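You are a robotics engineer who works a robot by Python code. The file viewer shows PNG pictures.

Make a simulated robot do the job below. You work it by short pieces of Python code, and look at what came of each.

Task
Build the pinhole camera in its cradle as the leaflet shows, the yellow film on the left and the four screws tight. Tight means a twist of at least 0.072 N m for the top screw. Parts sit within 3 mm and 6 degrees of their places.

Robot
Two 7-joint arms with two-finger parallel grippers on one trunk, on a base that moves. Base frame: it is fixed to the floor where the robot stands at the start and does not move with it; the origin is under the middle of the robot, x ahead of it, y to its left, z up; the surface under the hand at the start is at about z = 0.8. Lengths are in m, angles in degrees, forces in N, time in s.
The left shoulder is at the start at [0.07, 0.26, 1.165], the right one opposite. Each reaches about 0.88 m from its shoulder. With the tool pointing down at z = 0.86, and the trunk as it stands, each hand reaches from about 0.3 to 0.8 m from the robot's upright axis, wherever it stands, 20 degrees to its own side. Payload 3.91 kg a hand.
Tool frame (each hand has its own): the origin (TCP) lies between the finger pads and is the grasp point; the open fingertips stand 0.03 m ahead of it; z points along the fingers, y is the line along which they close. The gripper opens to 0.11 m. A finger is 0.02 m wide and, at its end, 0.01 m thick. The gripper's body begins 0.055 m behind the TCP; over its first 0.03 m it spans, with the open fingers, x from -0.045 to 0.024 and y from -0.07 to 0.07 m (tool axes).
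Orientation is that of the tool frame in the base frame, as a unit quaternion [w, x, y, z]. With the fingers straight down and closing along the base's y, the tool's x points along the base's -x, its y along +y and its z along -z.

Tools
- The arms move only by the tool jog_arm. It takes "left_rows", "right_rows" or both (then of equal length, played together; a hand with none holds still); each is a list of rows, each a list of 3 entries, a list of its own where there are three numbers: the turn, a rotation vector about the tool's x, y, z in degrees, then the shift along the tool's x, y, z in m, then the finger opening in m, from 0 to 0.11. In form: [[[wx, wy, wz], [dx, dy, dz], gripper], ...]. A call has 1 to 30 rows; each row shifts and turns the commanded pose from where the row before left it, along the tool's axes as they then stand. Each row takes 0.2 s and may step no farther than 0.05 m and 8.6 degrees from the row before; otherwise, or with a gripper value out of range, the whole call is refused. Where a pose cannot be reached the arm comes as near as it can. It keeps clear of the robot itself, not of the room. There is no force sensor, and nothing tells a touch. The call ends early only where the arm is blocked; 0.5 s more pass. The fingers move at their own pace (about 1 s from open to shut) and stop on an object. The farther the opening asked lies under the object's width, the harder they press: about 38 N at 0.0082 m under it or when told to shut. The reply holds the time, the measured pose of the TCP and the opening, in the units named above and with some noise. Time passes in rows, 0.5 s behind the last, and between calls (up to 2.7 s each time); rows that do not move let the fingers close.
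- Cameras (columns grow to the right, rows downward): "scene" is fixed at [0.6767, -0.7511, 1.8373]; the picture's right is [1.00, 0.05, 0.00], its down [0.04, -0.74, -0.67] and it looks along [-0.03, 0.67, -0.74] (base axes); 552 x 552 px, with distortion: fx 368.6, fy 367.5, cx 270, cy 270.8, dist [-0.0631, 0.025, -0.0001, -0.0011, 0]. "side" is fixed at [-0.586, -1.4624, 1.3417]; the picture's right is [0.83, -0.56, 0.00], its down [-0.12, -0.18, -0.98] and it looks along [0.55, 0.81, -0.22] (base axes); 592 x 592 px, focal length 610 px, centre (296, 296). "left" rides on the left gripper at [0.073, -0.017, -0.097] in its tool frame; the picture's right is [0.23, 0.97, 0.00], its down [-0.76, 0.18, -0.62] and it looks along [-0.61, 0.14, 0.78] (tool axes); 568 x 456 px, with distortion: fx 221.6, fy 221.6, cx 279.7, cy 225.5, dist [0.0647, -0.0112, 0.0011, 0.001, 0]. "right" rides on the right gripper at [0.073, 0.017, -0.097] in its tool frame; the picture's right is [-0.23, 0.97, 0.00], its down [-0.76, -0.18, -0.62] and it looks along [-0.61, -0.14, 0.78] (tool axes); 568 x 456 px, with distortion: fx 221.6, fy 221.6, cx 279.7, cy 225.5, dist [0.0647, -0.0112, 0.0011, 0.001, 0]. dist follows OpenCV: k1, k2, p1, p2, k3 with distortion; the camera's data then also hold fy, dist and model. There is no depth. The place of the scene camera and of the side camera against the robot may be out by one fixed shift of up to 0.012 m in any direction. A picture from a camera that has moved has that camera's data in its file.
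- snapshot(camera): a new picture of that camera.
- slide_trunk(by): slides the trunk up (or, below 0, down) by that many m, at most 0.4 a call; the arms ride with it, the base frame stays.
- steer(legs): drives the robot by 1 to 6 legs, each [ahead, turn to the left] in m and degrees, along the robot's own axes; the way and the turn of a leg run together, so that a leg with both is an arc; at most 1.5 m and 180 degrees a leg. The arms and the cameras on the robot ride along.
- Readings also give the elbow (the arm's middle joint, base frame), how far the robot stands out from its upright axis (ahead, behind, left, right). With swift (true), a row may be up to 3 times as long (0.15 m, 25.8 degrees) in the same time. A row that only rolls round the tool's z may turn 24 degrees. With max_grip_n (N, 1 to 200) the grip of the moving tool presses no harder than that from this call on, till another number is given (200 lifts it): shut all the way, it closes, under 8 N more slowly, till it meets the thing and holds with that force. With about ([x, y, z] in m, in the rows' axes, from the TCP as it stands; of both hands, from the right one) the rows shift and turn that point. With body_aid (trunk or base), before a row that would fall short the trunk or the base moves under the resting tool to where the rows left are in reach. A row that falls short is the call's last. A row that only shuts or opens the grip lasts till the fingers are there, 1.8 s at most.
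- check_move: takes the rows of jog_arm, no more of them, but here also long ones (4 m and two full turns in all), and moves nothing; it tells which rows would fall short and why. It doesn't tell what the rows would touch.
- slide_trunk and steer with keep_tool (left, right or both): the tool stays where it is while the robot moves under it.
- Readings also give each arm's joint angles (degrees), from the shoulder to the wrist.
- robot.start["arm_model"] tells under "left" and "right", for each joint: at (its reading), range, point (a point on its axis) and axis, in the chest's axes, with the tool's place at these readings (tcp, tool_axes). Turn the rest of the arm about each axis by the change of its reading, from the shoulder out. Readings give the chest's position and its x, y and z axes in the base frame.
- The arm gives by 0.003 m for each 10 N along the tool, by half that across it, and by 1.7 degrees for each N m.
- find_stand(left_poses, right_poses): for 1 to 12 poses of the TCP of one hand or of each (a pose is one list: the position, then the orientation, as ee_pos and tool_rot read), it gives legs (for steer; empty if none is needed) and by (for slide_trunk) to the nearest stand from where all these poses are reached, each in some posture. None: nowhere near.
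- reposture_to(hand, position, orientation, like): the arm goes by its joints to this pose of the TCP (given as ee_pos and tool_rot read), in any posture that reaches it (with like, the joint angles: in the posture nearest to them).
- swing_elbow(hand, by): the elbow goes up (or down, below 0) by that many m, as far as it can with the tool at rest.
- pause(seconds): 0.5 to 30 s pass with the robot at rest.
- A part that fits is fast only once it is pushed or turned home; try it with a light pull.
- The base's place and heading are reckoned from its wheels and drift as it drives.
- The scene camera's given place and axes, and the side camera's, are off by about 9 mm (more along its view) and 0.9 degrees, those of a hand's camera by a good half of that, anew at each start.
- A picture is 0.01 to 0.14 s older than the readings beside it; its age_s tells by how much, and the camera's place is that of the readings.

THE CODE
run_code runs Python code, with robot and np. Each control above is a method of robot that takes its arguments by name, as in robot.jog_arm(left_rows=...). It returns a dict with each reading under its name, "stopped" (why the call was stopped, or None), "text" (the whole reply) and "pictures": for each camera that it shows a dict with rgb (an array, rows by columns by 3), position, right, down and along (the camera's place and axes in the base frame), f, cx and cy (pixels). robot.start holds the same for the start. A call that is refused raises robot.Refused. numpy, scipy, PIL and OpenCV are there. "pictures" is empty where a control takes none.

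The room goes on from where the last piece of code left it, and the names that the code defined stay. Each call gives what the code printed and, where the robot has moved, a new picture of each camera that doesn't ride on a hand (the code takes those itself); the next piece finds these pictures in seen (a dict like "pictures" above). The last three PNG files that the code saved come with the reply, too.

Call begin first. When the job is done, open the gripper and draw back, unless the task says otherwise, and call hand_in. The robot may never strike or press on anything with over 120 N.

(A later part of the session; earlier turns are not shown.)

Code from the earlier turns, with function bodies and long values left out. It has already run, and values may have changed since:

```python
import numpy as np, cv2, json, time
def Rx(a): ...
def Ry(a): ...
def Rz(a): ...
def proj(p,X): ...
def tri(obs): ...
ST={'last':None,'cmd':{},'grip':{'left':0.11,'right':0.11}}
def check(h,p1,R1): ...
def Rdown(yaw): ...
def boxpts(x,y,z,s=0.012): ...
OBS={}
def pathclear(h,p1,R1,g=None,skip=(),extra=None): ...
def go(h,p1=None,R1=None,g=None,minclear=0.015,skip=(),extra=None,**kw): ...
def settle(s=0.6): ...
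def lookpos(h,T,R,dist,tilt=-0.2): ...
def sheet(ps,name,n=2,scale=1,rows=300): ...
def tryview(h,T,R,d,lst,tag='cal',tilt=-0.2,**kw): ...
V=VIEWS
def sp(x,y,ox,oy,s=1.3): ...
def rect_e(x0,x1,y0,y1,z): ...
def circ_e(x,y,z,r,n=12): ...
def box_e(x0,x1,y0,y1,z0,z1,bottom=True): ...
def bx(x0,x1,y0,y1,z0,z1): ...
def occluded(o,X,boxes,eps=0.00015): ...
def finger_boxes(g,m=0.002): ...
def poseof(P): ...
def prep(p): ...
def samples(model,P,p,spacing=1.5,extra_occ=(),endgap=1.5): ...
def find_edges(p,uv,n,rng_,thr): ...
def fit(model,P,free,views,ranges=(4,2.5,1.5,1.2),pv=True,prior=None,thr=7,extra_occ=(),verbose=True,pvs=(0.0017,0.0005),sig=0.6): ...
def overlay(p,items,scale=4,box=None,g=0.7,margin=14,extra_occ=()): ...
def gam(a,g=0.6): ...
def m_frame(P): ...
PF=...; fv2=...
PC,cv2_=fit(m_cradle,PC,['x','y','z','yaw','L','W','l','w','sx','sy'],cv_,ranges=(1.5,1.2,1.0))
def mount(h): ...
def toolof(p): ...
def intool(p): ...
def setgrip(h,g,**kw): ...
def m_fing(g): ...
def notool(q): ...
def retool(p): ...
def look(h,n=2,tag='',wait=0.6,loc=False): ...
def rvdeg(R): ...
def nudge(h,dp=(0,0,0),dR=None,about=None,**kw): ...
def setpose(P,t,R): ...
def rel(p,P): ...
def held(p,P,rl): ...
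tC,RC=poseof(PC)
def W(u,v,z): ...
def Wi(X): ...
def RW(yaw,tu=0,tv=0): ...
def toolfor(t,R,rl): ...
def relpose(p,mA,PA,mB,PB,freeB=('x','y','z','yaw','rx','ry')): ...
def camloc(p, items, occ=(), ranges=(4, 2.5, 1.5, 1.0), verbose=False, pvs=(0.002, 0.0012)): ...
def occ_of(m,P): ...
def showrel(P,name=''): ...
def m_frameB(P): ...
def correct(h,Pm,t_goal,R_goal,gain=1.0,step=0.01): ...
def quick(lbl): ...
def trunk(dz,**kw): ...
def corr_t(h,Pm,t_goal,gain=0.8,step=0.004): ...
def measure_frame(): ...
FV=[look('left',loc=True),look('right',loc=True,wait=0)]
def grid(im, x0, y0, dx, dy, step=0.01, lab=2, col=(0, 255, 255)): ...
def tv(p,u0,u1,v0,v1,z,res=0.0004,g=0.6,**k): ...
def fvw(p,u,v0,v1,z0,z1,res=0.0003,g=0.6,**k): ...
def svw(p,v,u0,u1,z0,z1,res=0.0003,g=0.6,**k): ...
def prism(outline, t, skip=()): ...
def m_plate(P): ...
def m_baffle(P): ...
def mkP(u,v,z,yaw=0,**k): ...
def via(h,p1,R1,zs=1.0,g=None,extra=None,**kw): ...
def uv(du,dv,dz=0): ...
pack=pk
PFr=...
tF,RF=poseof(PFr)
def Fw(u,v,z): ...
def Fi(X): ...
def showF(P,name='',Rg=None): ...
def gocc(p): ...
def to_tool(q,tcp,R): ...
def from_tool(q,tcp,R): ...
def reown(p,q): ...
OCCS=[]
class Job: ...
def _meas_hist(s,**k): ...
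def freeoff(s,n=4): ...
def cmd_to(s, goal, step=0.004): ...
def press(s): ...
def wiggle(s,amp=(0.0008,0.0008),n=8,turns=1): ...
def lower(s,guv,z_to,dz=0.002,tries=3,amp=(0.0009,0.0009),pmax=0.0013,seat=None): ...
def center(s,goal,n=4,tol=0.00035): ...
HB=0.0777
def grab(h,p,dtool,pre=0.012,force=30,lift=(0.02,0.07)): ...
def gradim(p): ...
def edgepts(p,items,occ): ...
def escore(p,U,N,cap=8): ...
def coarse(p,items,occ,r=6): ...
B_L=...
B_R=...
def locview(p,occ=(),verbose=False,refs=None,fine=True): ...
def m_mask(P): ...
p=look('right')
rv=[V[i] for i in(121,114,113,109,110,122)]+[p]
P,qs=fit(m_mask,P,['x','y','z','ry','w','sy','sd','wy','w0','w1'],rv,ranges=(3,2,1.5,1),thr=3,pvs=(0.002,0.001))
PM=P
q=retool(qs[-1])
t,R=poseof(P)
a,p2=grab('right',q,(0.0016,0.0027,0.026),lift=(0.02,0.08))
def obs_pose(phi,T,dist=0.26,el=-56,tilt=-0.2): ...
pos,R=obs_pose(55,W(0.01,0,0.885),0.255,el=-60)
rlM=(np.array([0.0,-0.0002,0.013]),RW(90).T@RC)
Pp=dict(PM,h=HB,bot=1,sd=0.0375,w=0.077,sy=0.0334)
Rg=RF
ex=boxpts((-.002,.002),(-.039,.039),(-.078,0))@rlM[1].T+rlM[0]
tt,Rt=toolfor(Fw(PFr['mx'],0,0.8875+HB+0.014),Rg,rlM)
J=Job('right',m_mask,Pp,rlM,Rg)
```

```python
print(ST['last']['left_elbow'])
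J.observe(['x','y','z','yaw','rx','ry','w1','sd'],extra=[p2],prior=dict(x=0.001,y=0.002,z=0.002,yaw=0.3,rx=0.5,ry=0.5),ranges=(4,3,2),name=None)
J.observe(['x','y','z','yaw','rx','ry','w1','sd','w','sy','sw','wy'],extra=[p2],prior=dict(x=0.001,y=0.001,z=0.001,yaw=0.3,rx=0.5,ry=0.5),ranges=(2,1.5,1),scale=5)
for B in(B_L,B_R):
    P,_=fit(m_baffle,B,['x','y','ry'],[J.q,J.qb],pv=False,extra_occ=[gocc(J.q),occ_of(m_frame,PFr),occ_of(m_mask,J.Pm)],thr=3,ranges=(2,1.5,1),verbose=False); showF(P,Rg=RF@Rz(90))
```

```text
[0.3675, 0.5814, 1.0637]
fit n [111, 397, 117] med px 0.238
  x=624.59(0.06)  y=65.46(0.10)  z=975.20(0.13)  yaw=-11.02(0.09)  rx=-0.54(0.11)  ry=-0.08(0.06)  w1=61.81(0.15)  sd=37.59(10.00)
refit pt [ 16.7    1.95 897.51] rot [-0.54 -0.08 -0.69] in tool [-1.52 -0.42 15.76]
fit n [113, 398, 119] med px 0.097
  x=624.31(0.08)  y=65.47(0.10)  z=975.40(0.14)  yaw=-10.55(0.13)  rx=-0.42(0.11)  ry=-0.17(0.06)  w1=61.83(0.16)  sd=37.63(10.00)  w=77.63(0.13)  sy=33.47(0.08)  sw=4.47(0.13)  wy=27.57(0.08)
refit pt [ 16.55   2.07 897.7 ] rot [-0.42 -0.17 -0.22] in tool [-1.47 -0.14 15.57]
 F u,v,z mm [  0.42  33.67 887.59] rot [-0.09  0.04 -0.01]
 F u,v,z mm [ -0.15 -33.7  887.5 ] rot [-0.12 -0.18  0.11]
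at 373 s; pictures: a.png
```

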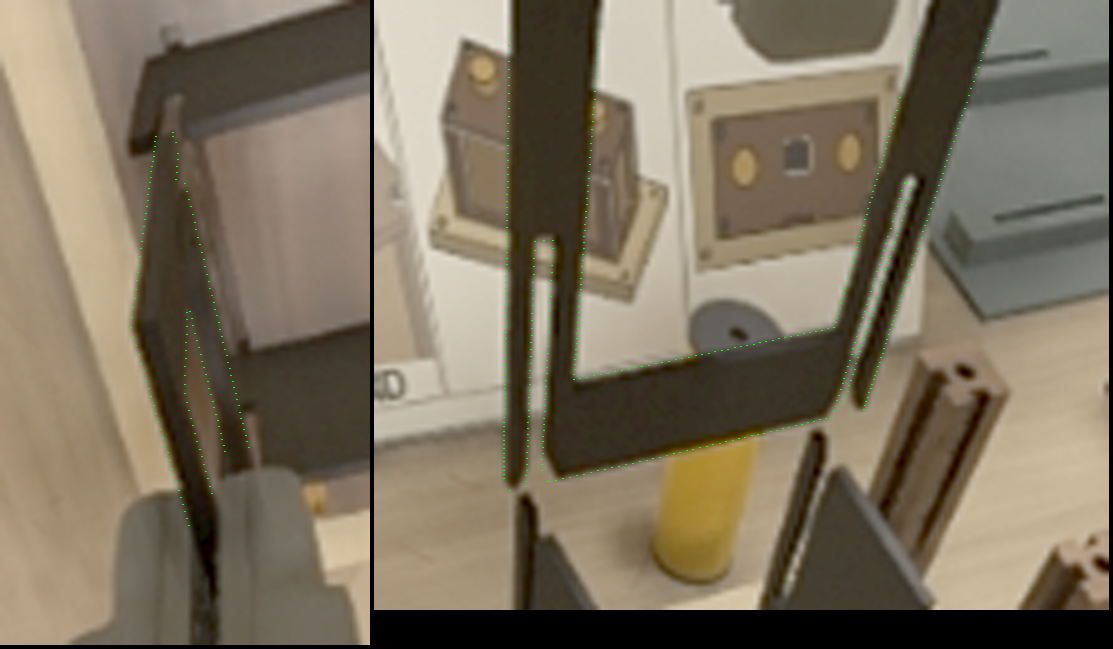

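```python
guv=np.array([PFr['mx'],0])
center(J,np.r_[guv,0.892],4)
print(lower(J,guv,0.853,dz=0.008,pmax=0.0025,tries=0))
J.hist=J.hist[-2:]; center(J,np.r_[guv,0.852],3)
J.observe(scale=4)
```

```text
pt [ 18.31  -0.13 891.06] rot [ 0.49 -0.08  0.27] vis-cmd [ 0.17  0.25 -2.19]
 pt [ 17.06  -0.53 891.73] rot [-0.03  0.28 -0.23] vis-cmd [ 0.48 -0.23 -2.45]
 pt [ 17.15  -0.13 891.77] rot [-0.35  0.28 -0.23] vis-cmd [ 0.41  0.16 -2.68]
 pt [ 17.76   0.96 891.42] rot [ 0.4  -0.1  -0.21] vis-cmd [ 0.8   0.47 -3.27]
  z cmd 883.4 pt [ 17.09  -0.21 883.25] rot [ 0.37 -0.08 -0.21] press -0.17
  z cmd 875.2 pt [ 16.96   0.16 875.05] rot [ 0.39 -0.11 -0.21] press -0.20
  z cmd 867.0 pt [ 17.26  -0.56 866.6 ] rot [ 0.1  -0.05 -0.23] press -0.44
  z cmd 858.6 pt [ 16.01  -0.08 858.14] rot [ 0.02 -0.03 -0.21] press -0.45
  z cmd 852.5 pt [ 16.1    0.08 852.46] rot [-0.02  0.03 -0.19] press -0.04
reached
 pt [ 17.69  -0.34 851.97] rot [ 0.03 -0.   -0.22] vis-cmd [ 0.14  0.16 -3.55]
 pt [ 17.7   -0.17 851.79] rot [ 0.02  0.   -0.21] vis-cmd [ 0.36  0.28 -3.74]
 pt [ 17.74  -0.06 851.75] rot [ 0.27 -0.02 -0.21] vis-cmd [ 0.58 -0.12 -3.79]
at 386 s; pictures: scene, side, a.png
```

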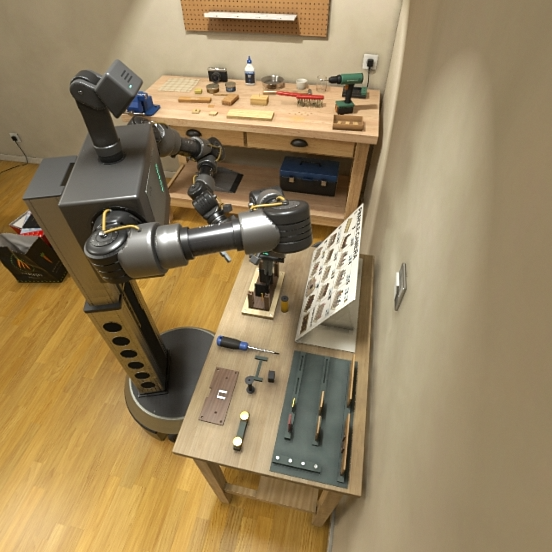

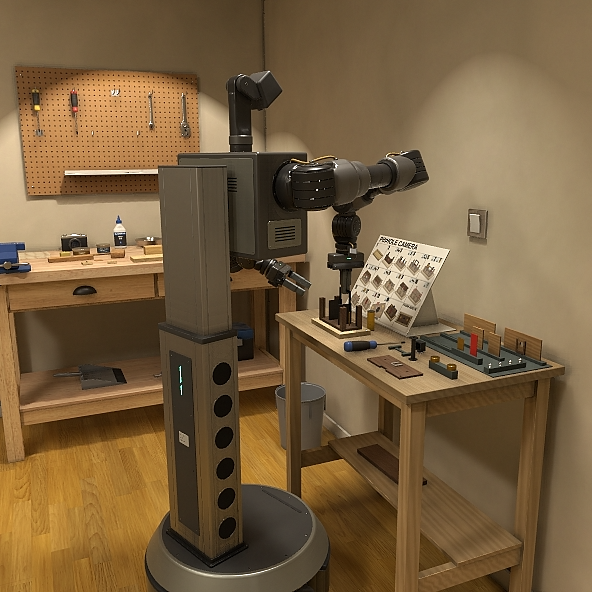

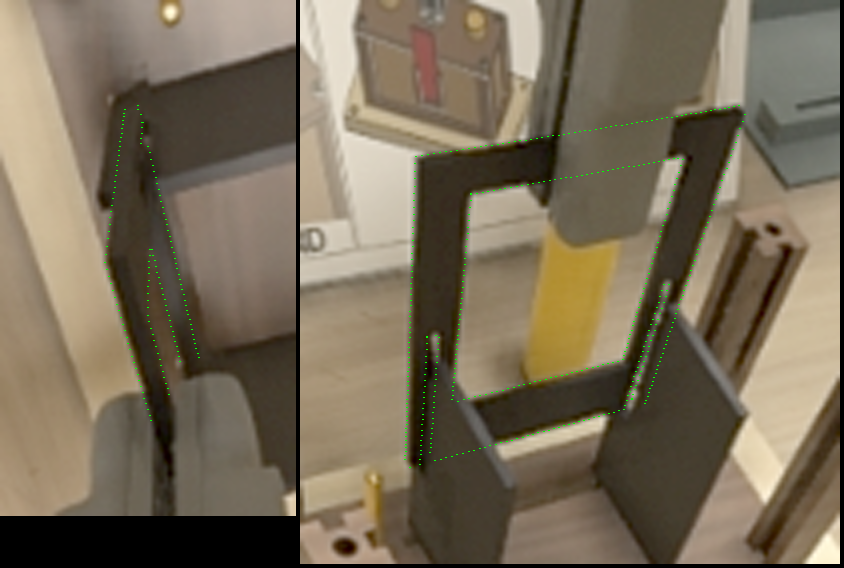

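```python
r_=lower(J,guv,0.842,dz=0.0025); print(r_)
if r_=='reached':
    r_=lower(J,guv,0.823,dz=0.005); print(r_)
if r_=='reached':
    r_=lower(J,guv,0.806,dz=0.002,seat=0.8108); print(r_)
J.observe(scale=4)
```

```text
z cmd 849.3 pt [ 16.86   0.19 849.45] rot [-0.02  0.02 -0.21] press 0.21
  z cmd 846.8 pt [ 16.78   1.23 847.62] rot [-0.06  0.02 -0.16] press 0.87
  z cmd 844.6 pt [ 16.86   1.44 845.44] rot [-0.06  0.05 -0.17] press 0.82
  z cmd 842.4 pt [ 16.47   0.87 842.69] rot [-0.07  0.07 -0.17] press 0.25
  z cmd 841.5 pt [ 16.51   1.02 841.45] rot [-0.05  0.09 -0.16] press -0.05
reached
  z cmd 836.4 pt [ 16.79   1.21 836.75] rot [-0.05  0.1  -0.16] press 0.30
  z cmd 831.4 pt [ 16.7    1.42 831.66] rot [-0.06  0.12 -0.16] press 0.22
  z cmd 826.4 pt [ 16.52   1.27 827.13] rot [-0.11  0.07 -0.15] press 0.68
  z cmd 822.5 pt [ 16.59   0.97 822.75] rot [-0.17  0.12 -0.17] press 0.26
reached
  z cmd 820.8 pt [ 17.08   0.9  820.83] rot [-0.39  0.09 -0.2 ] press 0.08
  z cmd 818.8 pt [ 17.17   0.89 820.54] rot [-0.3  -0.07 -0.22] press 1.78
  wiggle pt [ 16.71   0.87 820.26] rot [ 0.1  -0.04 -0.21] press 1.50
  wiggle pt [ 17.07   0.81 820.17] rot [ 0.14  0.01 -0.21] press 1.40
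  wiggle pt [ 17.36   0.75 820.24] rot [-0.05  0.01 -0.22] press 1.48
blocked
at 406 s; pictures: scene, side, a.png
```

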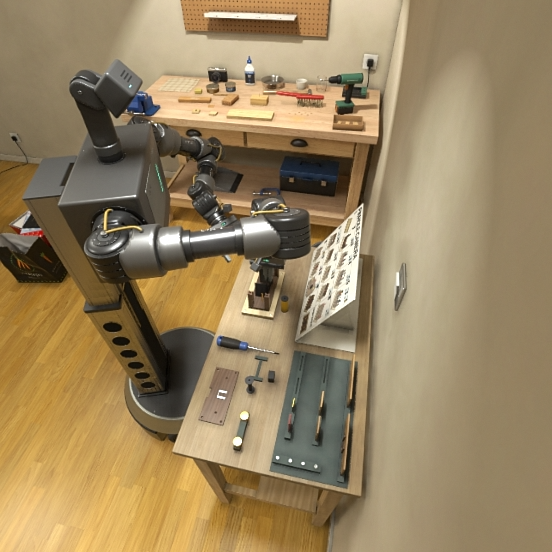

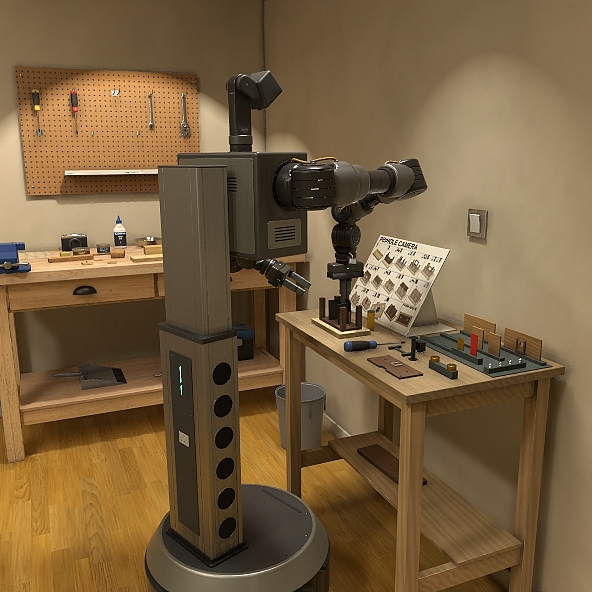

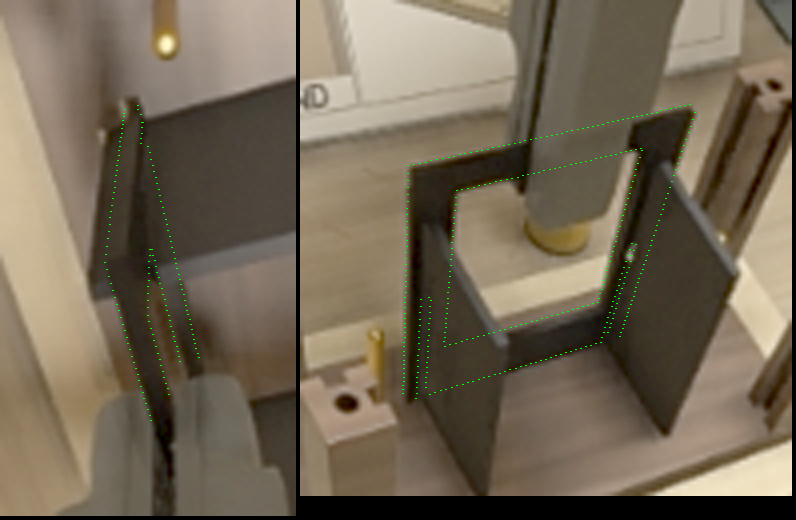

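```python
cmd_to(J,np.r_[guv,0.8225]); J.hist=[]; J.meas()
center(J,np.r_[guv,0.8222],4,tol=0.0003)
J.observe(['x','y','z','rx','ry'],extra=[],prior=dict(x=0.0005,y=0.0005,z=0.0005,rx=0.3,ry=0.3),ranges=(2,1.5,1),name=None)
center(J,np.r_[guv,0.8222],3,tol=0.0003)
r_=lower(J,guv,0.806,dz=0.002,seat=0.8108,tries=2); print(r_)
J.observe(scale=4)
```

```text
pt [ 16.91   0.87 822.67] rot [-0.05 -0.02 -0.21] vis-cmd [ 0.02  0.98 -3.52]
 pt [ 17.08   0.06 821.32] rot [-0.07  0.04 -0.22] vis-cmd [-0.01  1.07 -4.4 ]
fit n [69, 127] med px 0.123
  x=624.74(0.08)  y=62.84(0.16)  z=898.57(0.16)  rx=0.02(0.18)  ry=0.43(0.10)
refit pt [ 16.62   0.17 820.88] rot [ 0.02  0.43 -0.22] in tool [-1.45 -0.23 16.01]
 pt [ 17.39   0.35 822.95] rot [ 0.12 -0.06  0.28] vis-cmd [ 0.08  1.22 -3.66]
 pt [ 17.55  -0.47 821.54] rot [ 0.11 -0.04  0.29] vis-cmd [ 0.47  0.78 -4.32]
 pt [ 17.62  -0.47 821.54] rot [ 0.11 -0.02  0.28] vis-cmd [ 0.71  0.52 -4.65]
  z cmd 819.5 pt [ 17.68  -0.18 819.78] rot [ 0.15 -0.07  0.29] press 0.24
  z cmd 817.5 pt [ 17.35  -0.22 819.65] rot [ 0.03 -0.26  0.3 ] press 2.11
  wiggle pt [ 16.75  -0.12 817.81] rot [-0.02 -0.14  0.31] press 0.28
  z cmd 815.5 pt [ 16.89   0.22 816.45] rot [-0.02 -0.13  0.32] press 0.91
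  z cmd 814.0 pt [ 16.42   0.11 814.23] rot [-0.   -0.18  0.22] press 0.28
  z cmd 812.0 pt [ 16.51   0.3  811.7 ] rot [ 0.   -0.14  0.24] press -0.25
  z cmd 809.7 pt [ 16.66   0.49 810.28] rot [-0.01 -0.1   0.26] press 0.57
  z cmd 807.8 pt [ 16.8    0.67 809.48] rot [ 0.1  -0.16  0.27] press 1.71
seated
at 421 s; pictures: scene, side, a.png
```

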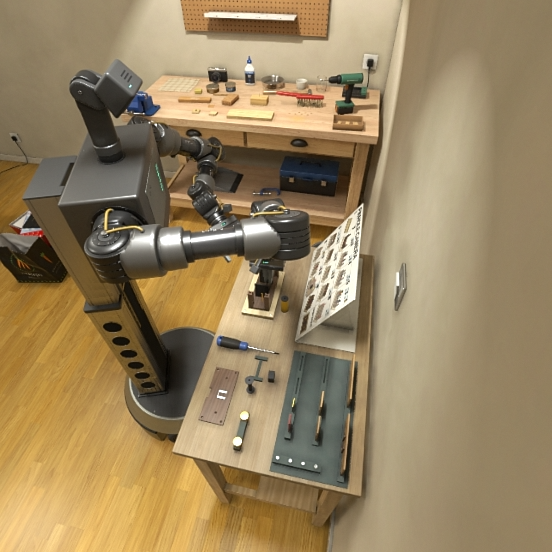

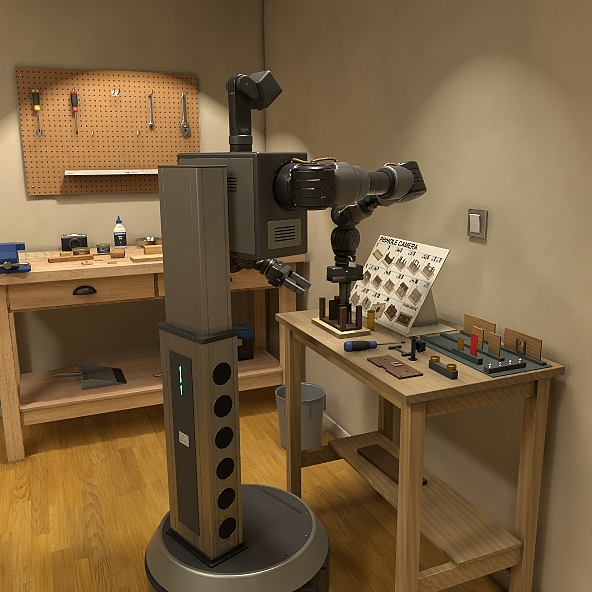

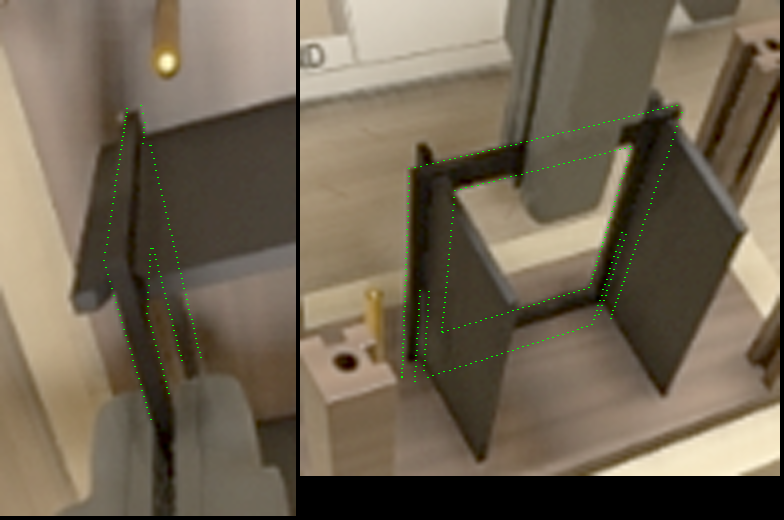

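```python
cmd_to(J,[0.0169,0.0003,0.8095]); setgrip('right',0.016); settle(0.5)
nudge('right',(0,0,0.05),step=0.01)
M_=dict(J.Pm,bot=0); 
a=look('right'); b=look('left',wait=0)
qa=locview(a,[occ_of(m_mask,M_)]); qb=locview(b,[occ_of(m_mask,M_),gocc(qa)]); print(qa['score'],qb['score'])
M_,_=fit(m_mask,M_,['x','y','z','ry'],[qa,qb],pv=False,extra_occ=[gocc(qa),occ_of(m_frame,PFr)]+[occ_of(*o) for o in OCCS],thr=3,ranges=(2,1.5,1)); showF(M_)
OCCS.append((m_mask,M_))
setgrip('right',0.06)
SV=[]
go('right',W(0.0,-0.2,0.97),quiet=True)
for T,R,d,tl in [(W(0.046,-0.36,0.84),RW(90),0.22,-0.3),(W(0.046,-0.36,0.84),RW(180),0.22,-0.4),(W(0.046,-0.36,0.84),RW(270),0.22,-0.4),(W(0.09,-0.3,0.82),RW(180),0.22,-0.25)]:
    tryview('right',T,R,d,SV,tag='spool',tilt=tl)
for p in SV: retool(p)
sheet(SV+[qa,qb],'a.png',2,1.3)
```

```text
0.8334987446230169 0.7417427034331593
fit n [91, 148] med px 0.122
  x=624.71(0.09)  y=62.84(0.14)  z=887.60(0.14)  ry=-0.14(0.16)
 F u,v,z mm [ 17.18   0.12 887.6 ] rot [ 0.1  -0.14  0.27]
ok 221 [ 0.5951 -0.287   0.9534] [104.4, 63.7, -125.3, 136.3, -69.8, -11.2, 89.3]
ok 222 [ 0.5975 -0.2968  0.9467] [101.8, 65.7, -124.5, 134.5, -69.3, -12.6, -4.5]
ok 223 [ 0.5898 -0.2875  0.9467] [101.5, 64.3, -124.3, 136.8, -69.7, -13.4, -91.0]
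ok 224 [ 0.6247 -0.235   0.9362] [97.8, 53.1, -121.7, 130.2, -66.9, -12.1, 3.6]
at 442 s; pictures: scene, side, a.png
```

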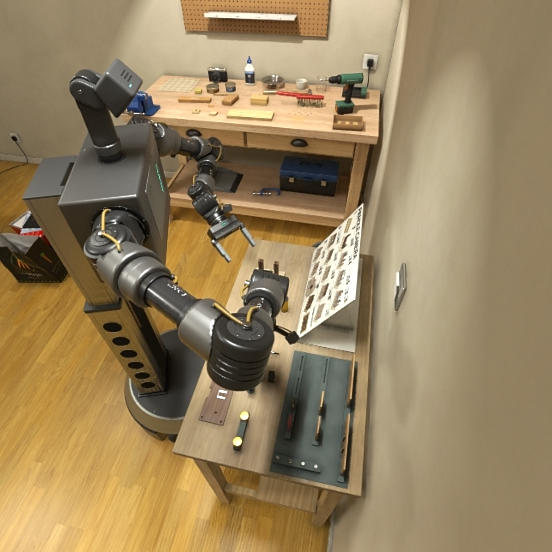

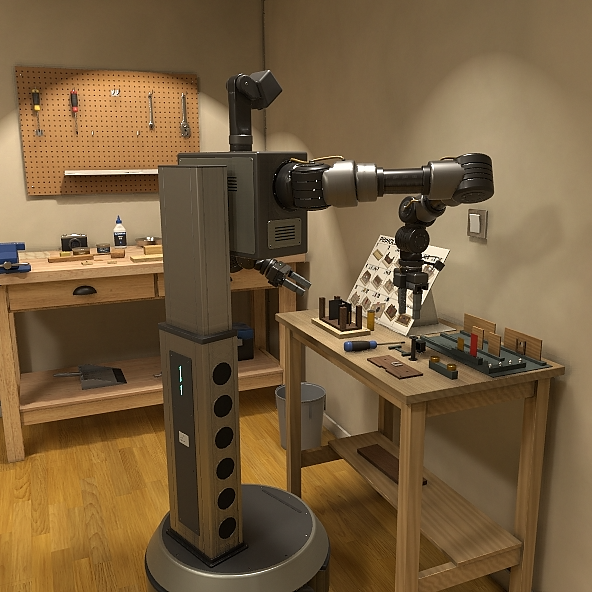

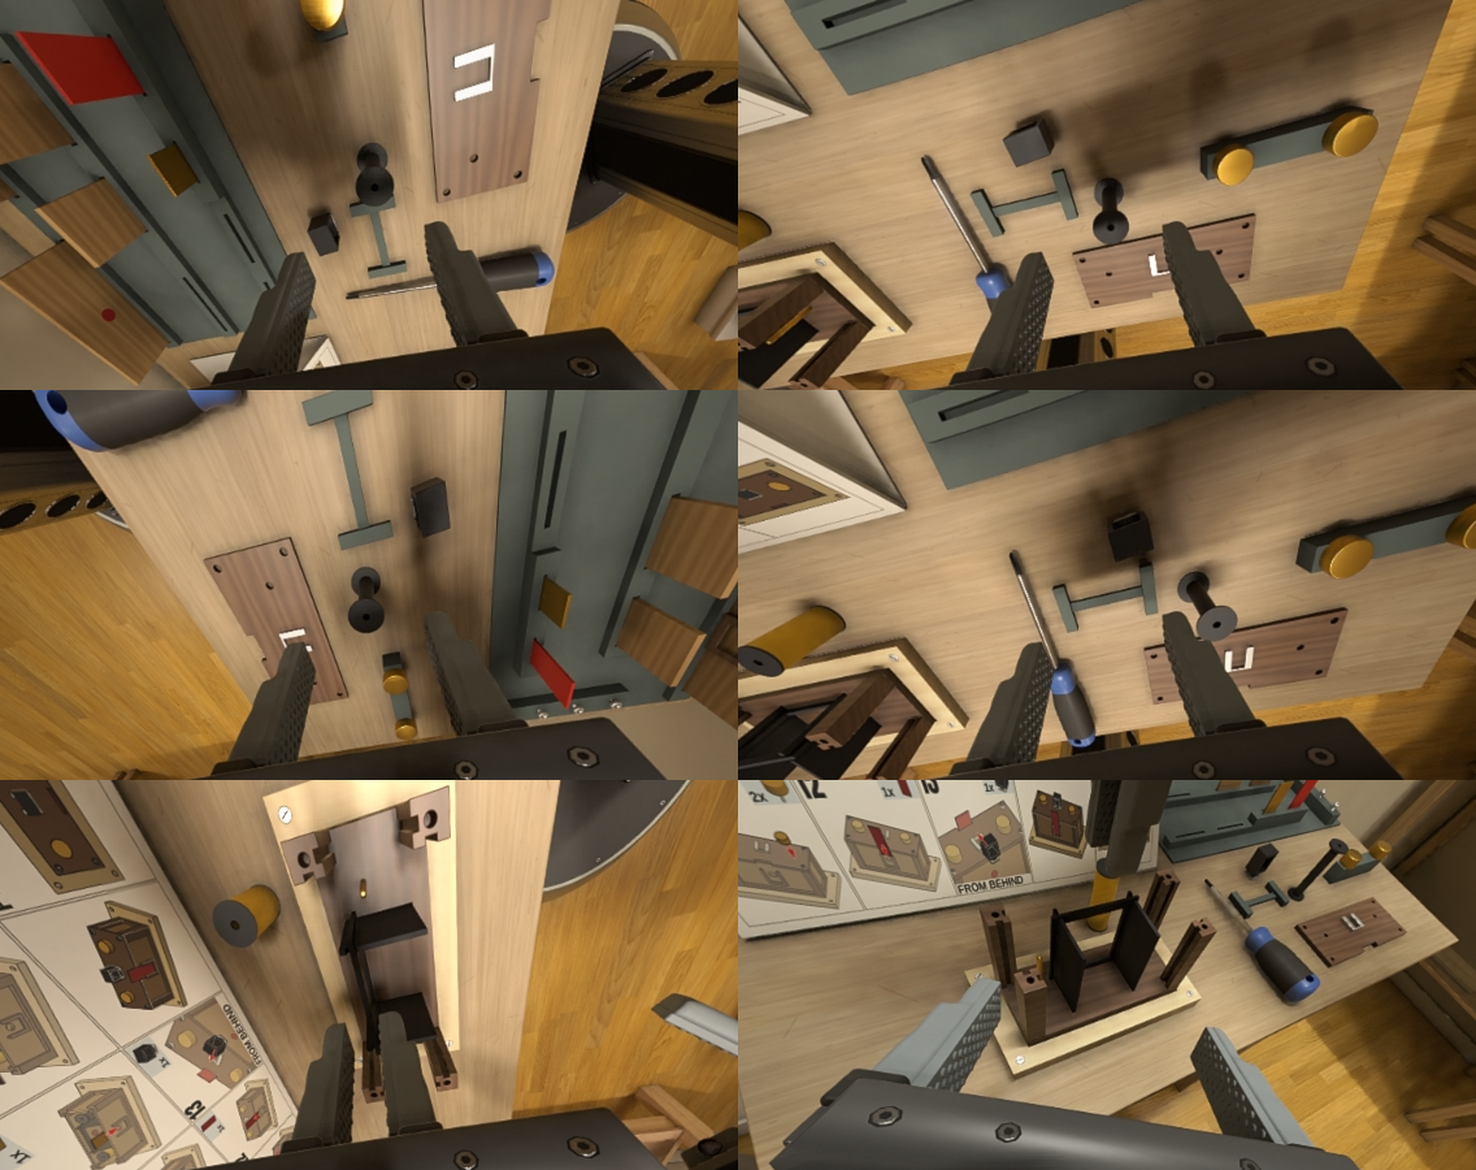

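```python
lib9=r'''
def occluded(o,X,boxes,eps=0.00015):
    d=X-o; occ=np.zeros(len(X),bool); d=np.where(np.abs(d)<1e-12,1e-12,d)
    for b in boxes:
        if len(b)==2:
            lo,hi=b; t0=(lo+eps-o)/d; t1=(hi-eps-o)/d
            tn=np.minimum(t0,t1).max(1); tf=np.maximum(t0,t1).min(1)
        else:
            x,y,r,z0,z1=b; r=r-eps; ox,oy=o[0]-x,o[1]-y
            A=d[:,0]**2+d[:,1]**2; B=ox*d[:,0]+oy*d[:,1]; C=ox*ox+oy*oy-r*r; D=B*B-A*C; sq=np.sqrt(np.maximum(D,0))
            ta,tb=(z0+eps-o[2])/d[:,2],(z1-eps-o[2])/d[:,2]
            tn=np.maximum((-B-sq)/A,np.minimum(ta,tb)); tf=np.where(D>0,np.minimum((-B+sq)/A,np.maximum(ta,tb)),-9)
        occ|=(tn<tf)&(tn<1)&(tf>0)
    return occ
def cyl(x,y,r,z0,z1,n=24,top='a',bot='s',side=True):
    E=[]; an=np.arange(n+1)*2*np.pi/n; rr=r*(1+(1/np.cos(np.pi/n)-1)*0.6)
    c=np.c_[x+rr*np.cos(an),y+rr*np.sin(an)]
    for i in range(n):
        if top: E.append((np.r_[c[i],z1],np.r_[c[i+1],z1],top))
        if bot: E.append((np.r_[c[i],z0],np.r_[c[i+1],z0],bot))
    if side:
        for a in np.arange(36)*2*np.pi/36: E.append((np.array([x+r*np.cos(a),y+r*np.sin(a),z0]),np.array([x+r*np.cos(a),y+r*np.sin(a),z1]),'v'))
    return E,[(x,y,r,z0,z1)]
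def ring(x,y,z,r,n=12): return [(a,b,'a') for a,b in circ_e(x,y,z,r*np.cos(np.pi/n)**0.4,n)]
def samples(model,P,p,spacing=1.5,extra_occ=(),endgap=1.5):
    E,B=model(P); t,R=poseof(P); A=np.array([e[0] for e in E]); Bb=np.array([e[1] for e in E])
    fl=np.array([e[2] if len(e)>2 else ('s' if P.get('sil',0) else 'a') for e in E])
    Aw=A@R.T+t; Bw=Bb@R.T+t; al=np.array(p['along']); o=(p['position']-t)@R
    front=((Aw-p['position'])@al>0.02)&((Bw-p['position'])@al>0.02)
    vi=np.where(fl=='v')[0]
    for k in range(0,len(vi),36):   # keep the two tangent lines of each cylinder
        g=vi[k:k+36]; c=A[g].mean(0); d=c[:2]-o[:2]; rel_=A[g,:2]-o[:2]
        an=np.arctan2(d[0]*rel_[:,1]-d[1]*rel_[:,0],rel_@d); keep=front[g[[an.argmin(),an.argmax()]]].copy()
        front[g]=False
        if np.linalg.norm(d)>1.3*np.linalg.norm(A[g[0],:2]-c[:2]): front[g[[an.argmin(),an.argmax()]]]=keep
    ln=np.linalg.norm(proj(p,Aw)-proj(p,Bw),axis=1)
    ei=[];ts=[]
    for i in np.where(front)[0]:
        L=min(ln[i],400)
        if L<2*endgap+spacing: tt=[0.5]
        else: tt=np.linspace(endgap/L,1-endgap/L,max(1,int((L-2*endgap)/spacing)))
        ei+=[i]*len(tt); ts+=list(tt)
    ei=np.array(ei,int); ts=np.array(ts)
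    if len(ei)==0: return ei,ts
    X=A[ei]+(Bb-A)[ei]*ts[:,None]; Xw=X@R.T+t
    ok=~occluded(o,X,B)
    for (to,Ro,Bo) in extra_occ: ok&=~occluded((p['position']-to)@Ro,(Xw-to)@Ro,Bo,eps=-0.0005)
    if 'tcp' in p: ok&=~occluded((p['position']-p['tcp'])@p['R'],(Xw-p['tcp'])@p['R'],finger_boxes(p['open']))
    uv=proj(p,Xw); H,W=p['rgb'].shape[:2]; d=Xw-p['position']
    ok&=(uv[:,0]>5)&(uv[:,0]<W-6)&(uv[:,1]>5)&(uv[:,1]<H-6)&(d@al/np.linalg.norm(d,axis=1)>0.5)
    s=(fl[ei]=='s')
    if s.any(): ok&=~s|(silside(P,p,X,(Bb-A)[ei],B)!=0)
    return ei[ok],ts[ok]
def m_pin(P): return cyl(0,0,P['r'],-P['h'],0,12,top='s',bot=None)
def m_film(P):
    E,B=cyl(0,0,P['r'],-P['h'],0); return E+ring(0,0,0,P['hr']),B
def m_spool(P):
    r,h,rc,tf=[P[k] for k in('r','h','rc','tf')]
    a=cyl(0,0,r,-tf,0,top='s',side=False); b=cyl(0,0,r,-h,-h+tf,top='s',side=False); c=cyl(0,0,rc,-h+tf,-tf,top=None,bot=None)
    return a[0]+b[0]+c[0]+ring(0,0,0,P['hr']),a[1]+b[1]+c[1]
'''
open('lib9.py','w').write(lib9); exec(lib9)
def mkF(u,v,z,yaw=0,**k):
    X=Fw(u,v,z); return dict(x=X[0],y=X[1],z=z,yaw=PFr['yaw']+yaw,rx=0,ry=0,**k)
# pins, from the frame's early views (own pose) and the localized ones
pins=[]
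fv3=[locview(x) for x in FV] if False else None
OC=list(OCCS); OCCS[:]=[]; fv3=[locview(x) for x in FV]+[locview(V[i]) for i in range(126,135) if V[i]['h']=='left'][:1]; OCCS[:]=OC
for s in(1,-1):
    P=mkF(0.006,s*0.0535,0.864,r=0.002,h=0.043)
    P,_=fit(m_pin,P,['x','y','z','r'],fv3[:3],pv=False,extra_occ=[occ_of(m_frame,PFr)],ranges=(2.5,1.5,1)); showF(P); pins.append(P)
tF0,RF0=poseof(PF)
for s in(1,-1):
    X=tF0+RF0@np.array([0.006,s*0.0535,0.056]); P=dict(x=X[0],y=X[1],z=X[2],yaw=0,r=0.002,h=0.043)
    P,_=fit(m_pin,P,['x','y','z','r'],fv2,pv=False,extra_occ=[occ_of(m_frame,PF)],ranges=(2.5,1.5,1),verbose=False); print('early',(poseof(P)[0]-tF0)@RF0*1000-[0,0,PF['hf']*1000],P['r'])
X,_=tri([(qa,sp(231,924,0,780)),(SV[3],sp(763,662,738,390))]); print(Wi(X),_)
PFi=dict(x=X[0],y=X[1],z=X[2],yaw=PC['yaw'],r=0.0125,h=X[2]-0.797,hr=0.0025)
fl=[V[i] for i in(4,5,6,7,12,19,20,21,22,25)]+[qa]
PFi,qs=fit(m_film,PFi,['x','y','z','r','h','hr'],fl,ranges=(4,3,2,1)); showrel(PFi)
X,_=tri([(SV[0],sp(375,187,0,0)),(SV[1],sp(1110,227,738,0)),(SV[2],sp(367,616,0,390)),(SV[3],sp(1217,624,738,390))]); print(Wi(X),_)
PS=dict(x=X[0],y=X[1],z=X[2],yaw=PC['yaw'],r=0.0125,h=X[2]-0.797,hr=0.0025,rc=0.006,tf=0.002)
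PS,qs2=fit(m_spool,PS,['x','y','z','r','h','hr','rc'],SV+[V[111],V[112],V[116]],ranges=(4,3,2,1),pvs=(0.002,0.001)); showrel(PS)
pack([overlay(x,[(m_film,PFi)],5) for x in qs[5:8]]+[overlay(x,[(m_spool,PS)],5) for x in qs2[3:6]]+[overlay(x,[(m_pin,P) for P in pins],4) for x in fv3[:3]],'a.png')
```

```text
fit n [25, 38, 44] med px 0.189
  x=623.50(0.09)  y=118.98(0.28)  z=864.12(0.36)  r=1.89(0.09)
 F u,v,z mm [  5.93  55.14 864.12] rot [0. 0. 0.]
fit n [4, 49, 62] med px 0.118
  x=604.07(0.11)  y=11.31(0.37)  z=863.74(0.26)  r=2.03(0.07)
 F u,v,z mm [  6.11 -54.27 863.74] rot [0. 0. 0.]
early [ 6.1544 54.1013 43.1648] 0.0020683500003846242
early [  6.0264 -53.9651  41.9582] 0.002022198689825587
[ 0.0844 -0.0581  0.8651] [0.93, 1.27]
fit n [94, 77, 81, 77, 70, 117, 89, 74, 85, 50, 80] med px 0.215
  x=681.78(0.13)  y=-2.75(0.11)  z=860.64(0.25)  r=12.31(0.03)  h=66.23(0.29)  hr=2.44(0.06)
 u,v,z mm [ 85.4  -55.   860.64] rot [0. 0. 0.]
[ 0.0416 -0.3609  0.8595] [1.18, 0.9, 2.07, 2.03]
fit n [66, 76, 76, 61, 107, 20, 109] med px 0.081
  x=584.12(0.57)  y=-295.67(0.47)  z=861.76(0.90)  r=12.53(0.06)  h=64.66(0.34)  hr=2.38(0.07)  rc=5.87(0.05)
 u,v,z mm [  41.15 -360.58  861.76] rot [0. 0. 0.]
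at 442 s; pictures: a.png
```

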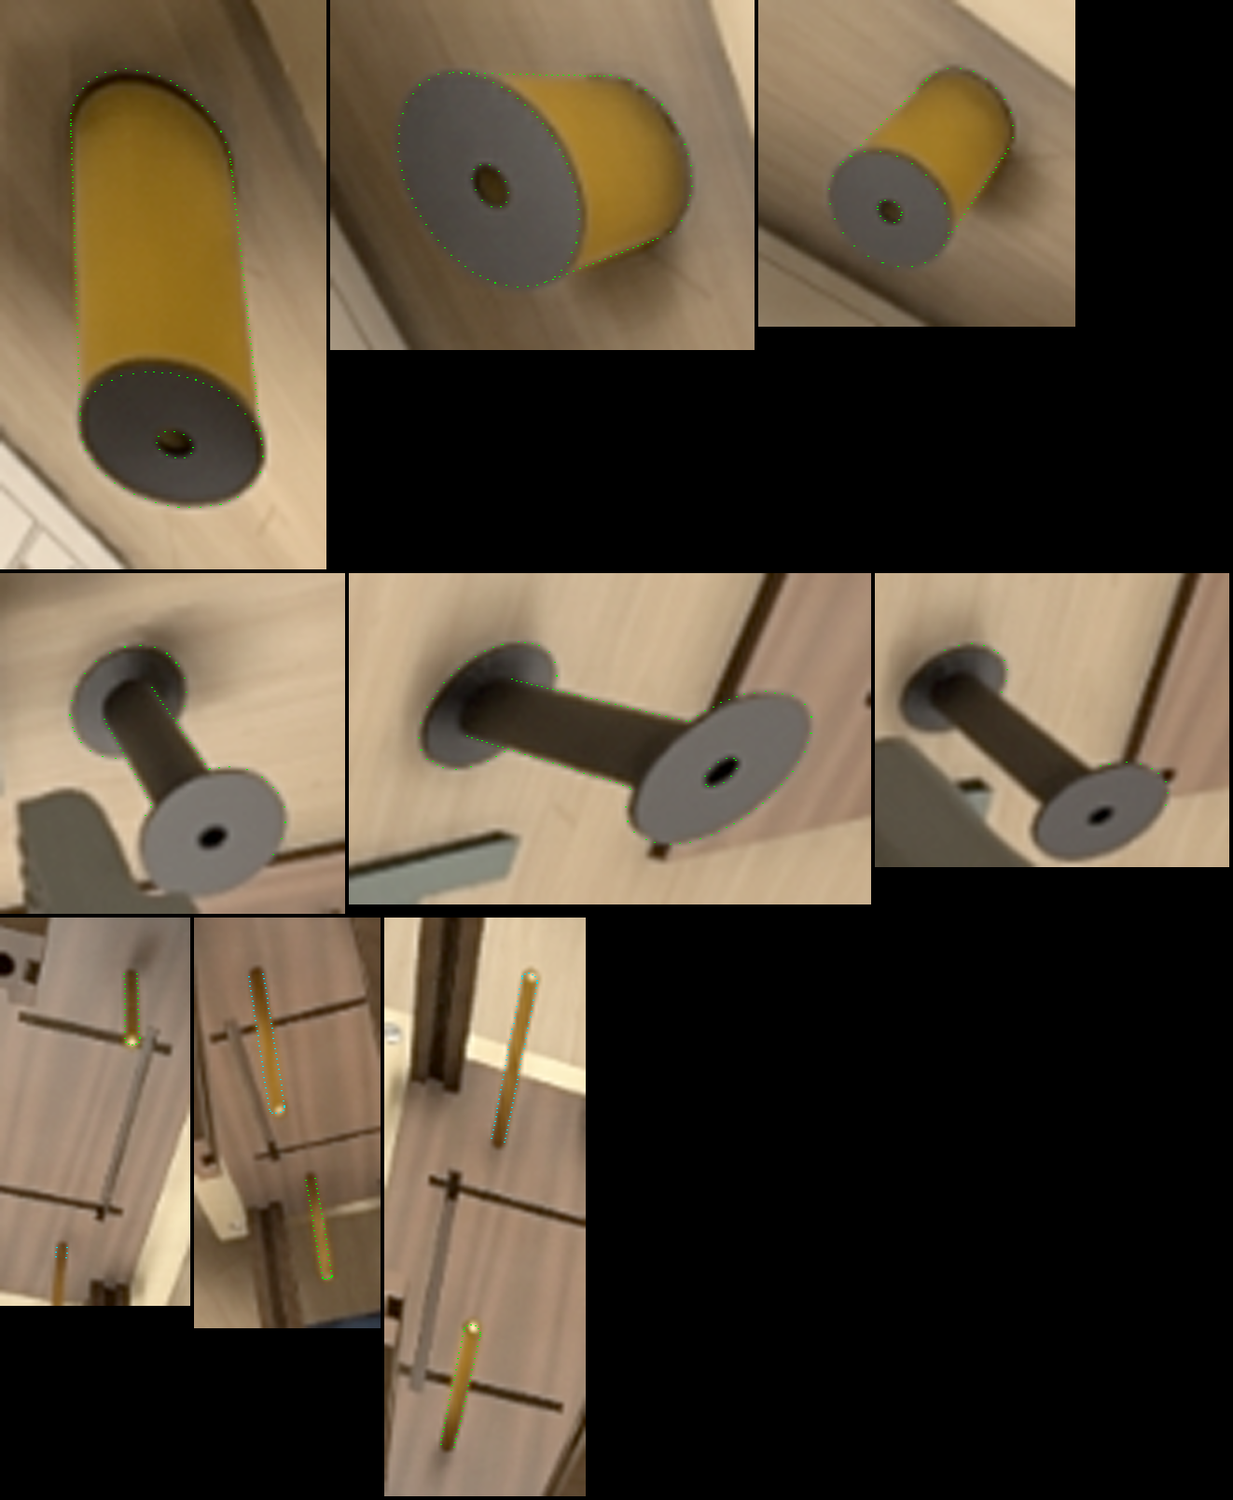

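```python
PINU,PINV,PINZ=0.0061,0.0543,0.864
PFi.update(r=0.0124,h=0.0648,z=0.8618,hr=0.00245)
t,_=poseof(PFi); OBS.pop('film',None)
go('right',W(0.06,-0.2,0.97),RW(90),g=0.045,quiet=True)
via('right',t+[0,0,0.062],RW(90),0.97,minclear=0.003)
p=look('right'); q=locview(p); print(q['score'])
P2,_=fit(m_film,PFi,['x','y','z'],[q],pv=False,ranges=(4,3,2,1),prior=dict(z=0.001)); showF(P2); print('top in tool',rel(q,P2)[0]*1000)
pack([overlay(q,[(m_film,P2),(m_frame,PFr)],4,box=(200,20,480,260))],'a.png')
```

```text
0.803626640504627
fit n [81] med px 0.116
  x=681.29(0.15)  y=-4.77(0.29)  z=861.70(0.65)
 F u,v,z mm [ 84.97 -56.25 861.7 ] rot [0.   0.   0.13]
top in tool [ 1.7106  1.2742 58.8784]
at 449 s; pictures: scene, side, a.png
```

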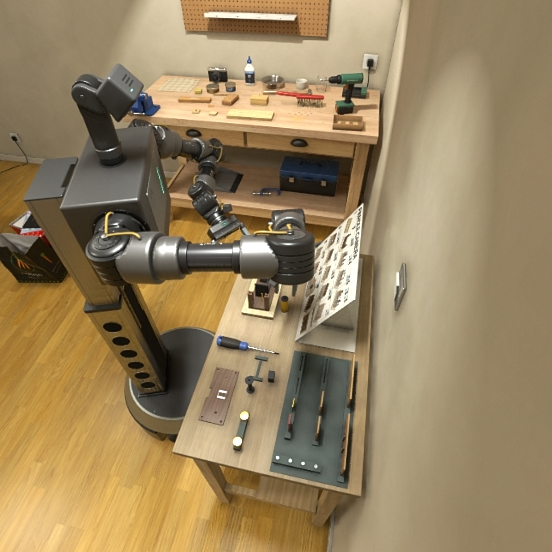

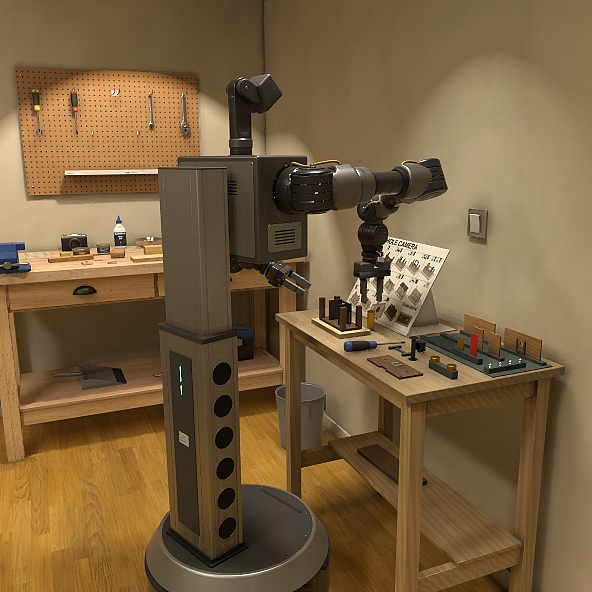

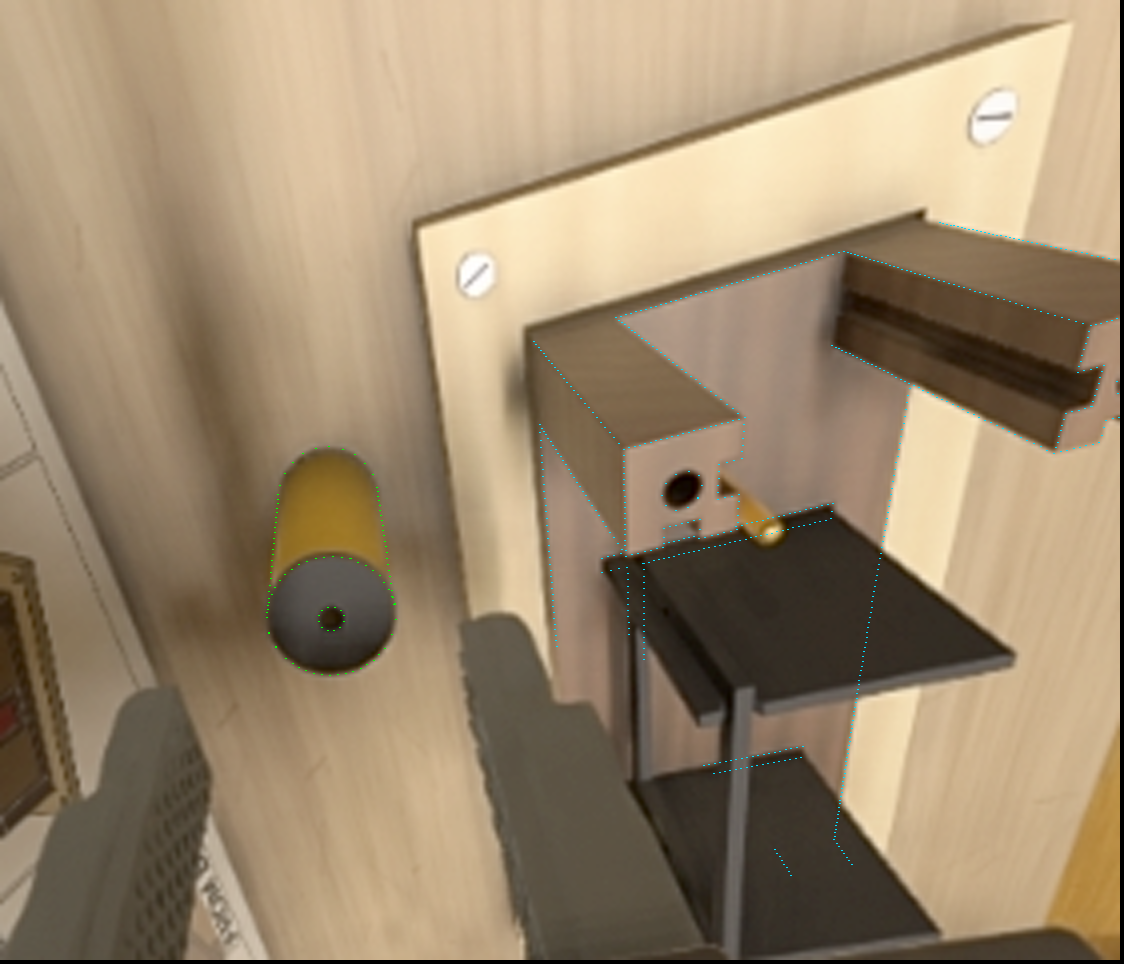

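```python
setgrip('right',0.037)
a,p2=grab('right',q,(0.0017,0.0015,0.049),pre=0.03,force=20,lift=(0.01,0.10))
Rg=RF
rlF=(np.array([0.0,-0.0002,0.010]),RW(90).T@RF)
Pp=dict(P2)
Pi,_=fit(m_film,held(p2,Pp,rlF),['x','y','z'],[p2,reown(a,p2)],pv=False,ranges=(3,2,1),prior=dict(z=0.001)); rlF=rel(p2,Pi); print(rlF[0]*1000)
ex=boxpts((-.0125,.0125),(-.0125,.0125),(-.065,0))@rlF[1].T+rlF[0]
tt,Rt=toolfor(Fw(PINU,PINV,0.8886+0.0648+0.012),Rg,rlF)
go('right',[tt[0],tt[1],0.995],Rt,quiet=True,extra=ex)
go('right',tt,Rt,skip=('frame',),extra=ex,step=0.02)
J=Job('right',m_film,Pp,rlF,Rg); J.pt=np.array([0,0,-0.0648]); J.meas()
J.observe(['x','y','z','rx','ry'],extra=[p2],prior=dict(x=0.001,y=0.001,z=0.0015,rx=0.7,ry=0.7),scale=5)
```

```text
opening 0.0226 0.0225
fit n [51, 49] med px 0.258
  x=678.82(0.13)  y=-1.64(0.24)  z=971.06(0.40)
[0.1432 0.1046 9.1467]
right t 459.7 pos [0.6258 0.1209 0.9713] err mm [ 2.2  2.7 -3.2] rot err [ 0.25  0.06 -0.19] open 0.0225 J [99.9, -3.0, -111.0, 101.5, -66.7, 5.5, 124.4] stop None
 pt [  6.84  56.98 894.91] rot [ 0.27  0.53 -0.09] vis-cmd [ 1.42  2.33 -5.69]
fit n [53, 98, 55] med px 0.206
  x=625.24(0.15)  y=119.60(0.11)  z=960.47(0.15)  rx=0.71(0.15)  ry=0.71(0.18)
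refit pt [  6.73  56.86 895.68] rot [ 0.72  0.7  -0.09] in tool [0.75 0.02 8.38]
at 460 s; pictures: scene, side, a.png
```

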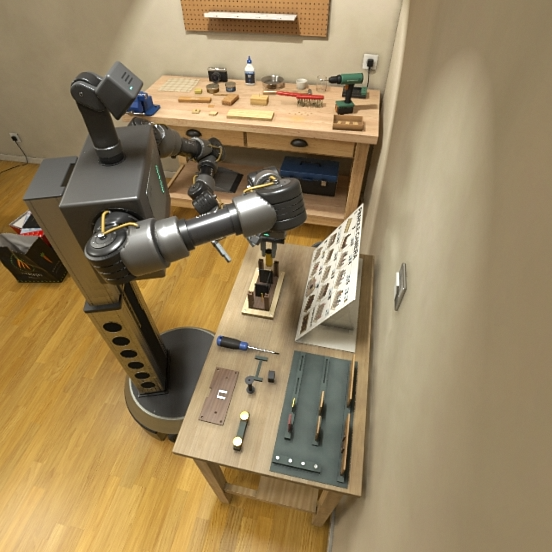

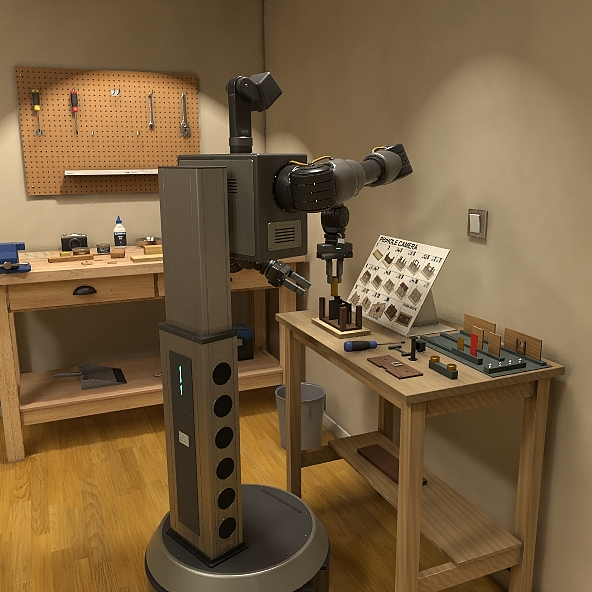

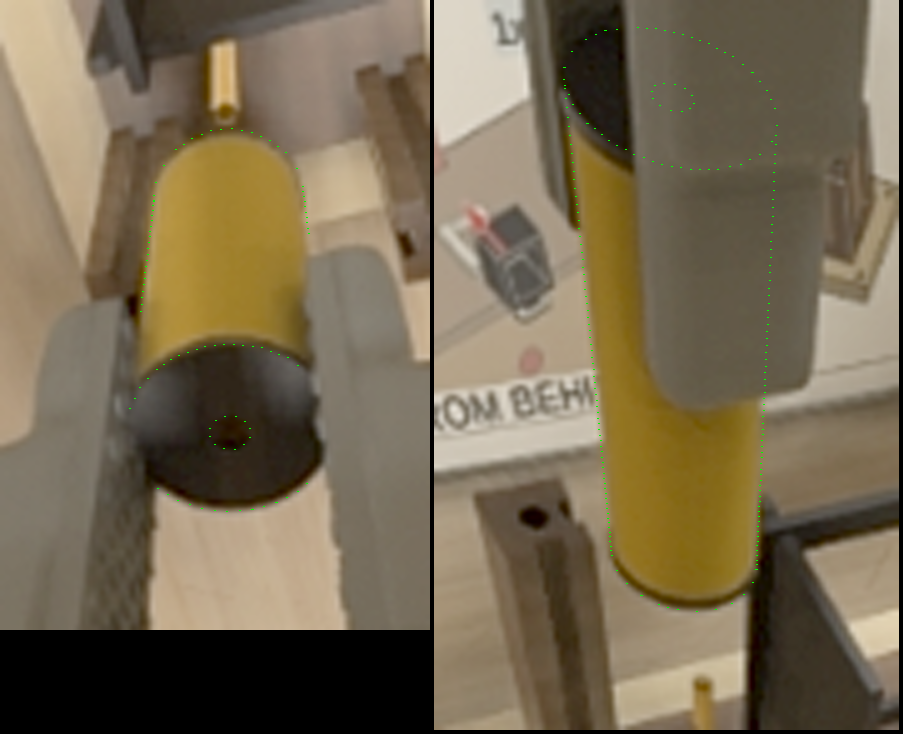

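```python
guv=np.array([PINU,PINV])
center(J,np.r_[guv,0.893],2)
center(J,np.r_[guv,0.868],4)
J.observe(['x','y','z','rx','ry'],extra=[p2],prior=dict(x=0.0005,y=0.0005,z=0.001,rx=0.4,ry=0.4),scale=5,ranges=(2,1.2))
center(J,np.r_[guv,0.867],3)
r_=lower(J,guv,0.857,dz=0.002); print(r_)
```

```text
pt [  6.14  53.7  892.19] rot [-0.15 -0.05 -0.12] vis-cmd [ 1.39  1.92 -6.51]
 pt [  6.45  53.88 892.83] rot [-0.16 -0.06 -0.11] vis-cmd [ 1.73  1.51 -6.68]
 pt [  4.68  53.93 867.94] rot [-0.1   0.06 -0.14] vis-cmd [ 0.31  1.26 -6.65]
 pt [  6.81  54.29 869.01] rot [-0.1  -0.03 -0.1 ] vis-cmd [ 0.9   1.26 -5.64]
 pt [  5.92  54.67 868.32] rot [-0.09 -0.   -0.12] vis-cmd [ 0.45  1.62 -5.83]
 pt [  6.21  54.34 868.31] rot [-0.08 -0.   -0.12] vis-cmd [ 0.66  1.4  -5.73]
fit n [50, 38, 53] med px 0.256
  x=623.67(0.16)  y=118.20(0.19)  z=933.15(0.26)  rx=0.12(0.21)  ry=-0.14(0.18)
refit pt [  6.4   54.54 868.35] rot [ 0.12 -0.14 -0.12] in tool [ 0.78 -0.01  8.34]
 pt [  6.61  54.47 866.36] rot [ 0.09 -0.15 -0.1 ] vis-cmd [ 1.17  1.64 -6.37]
 pt [  6.66  54.49 866.41] rot [ 0.09 -0.14 -0.1 ] vis-cmd [ 1.33  1.73 -6.56]
 pt [  6.65  54.47 866.38] rot [ 0.09 -0.15 -0.1 ] vis-cmd [ 1.6   1.77 -6.84]
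  z cmd 864.4 pt [  5.86  53.86 864.39] rot [ 0.04 -0.13 -0.15] press 0.01
  z cmd 862.4 pt [  5.97  53.98 862.85] rot [ 0.12 -0.11 -0.12] press 0.46
  z cmd 860.4 pt [  6.53  53.62 861.02] rot [ 0.13 -0.13 -0.13] press 0.63
  z cmd 858.5 pt [  6.58  53.85 858.77] rot [ 0.09 -0.12 -0.13] press 0.25
  z cmd 856.5 pt [  5.81  53.84 857.11] rot [ 0.16 -0.11 -0.12] press 0.59
reached
at 476 s; pictures: scene, side, a.png
```

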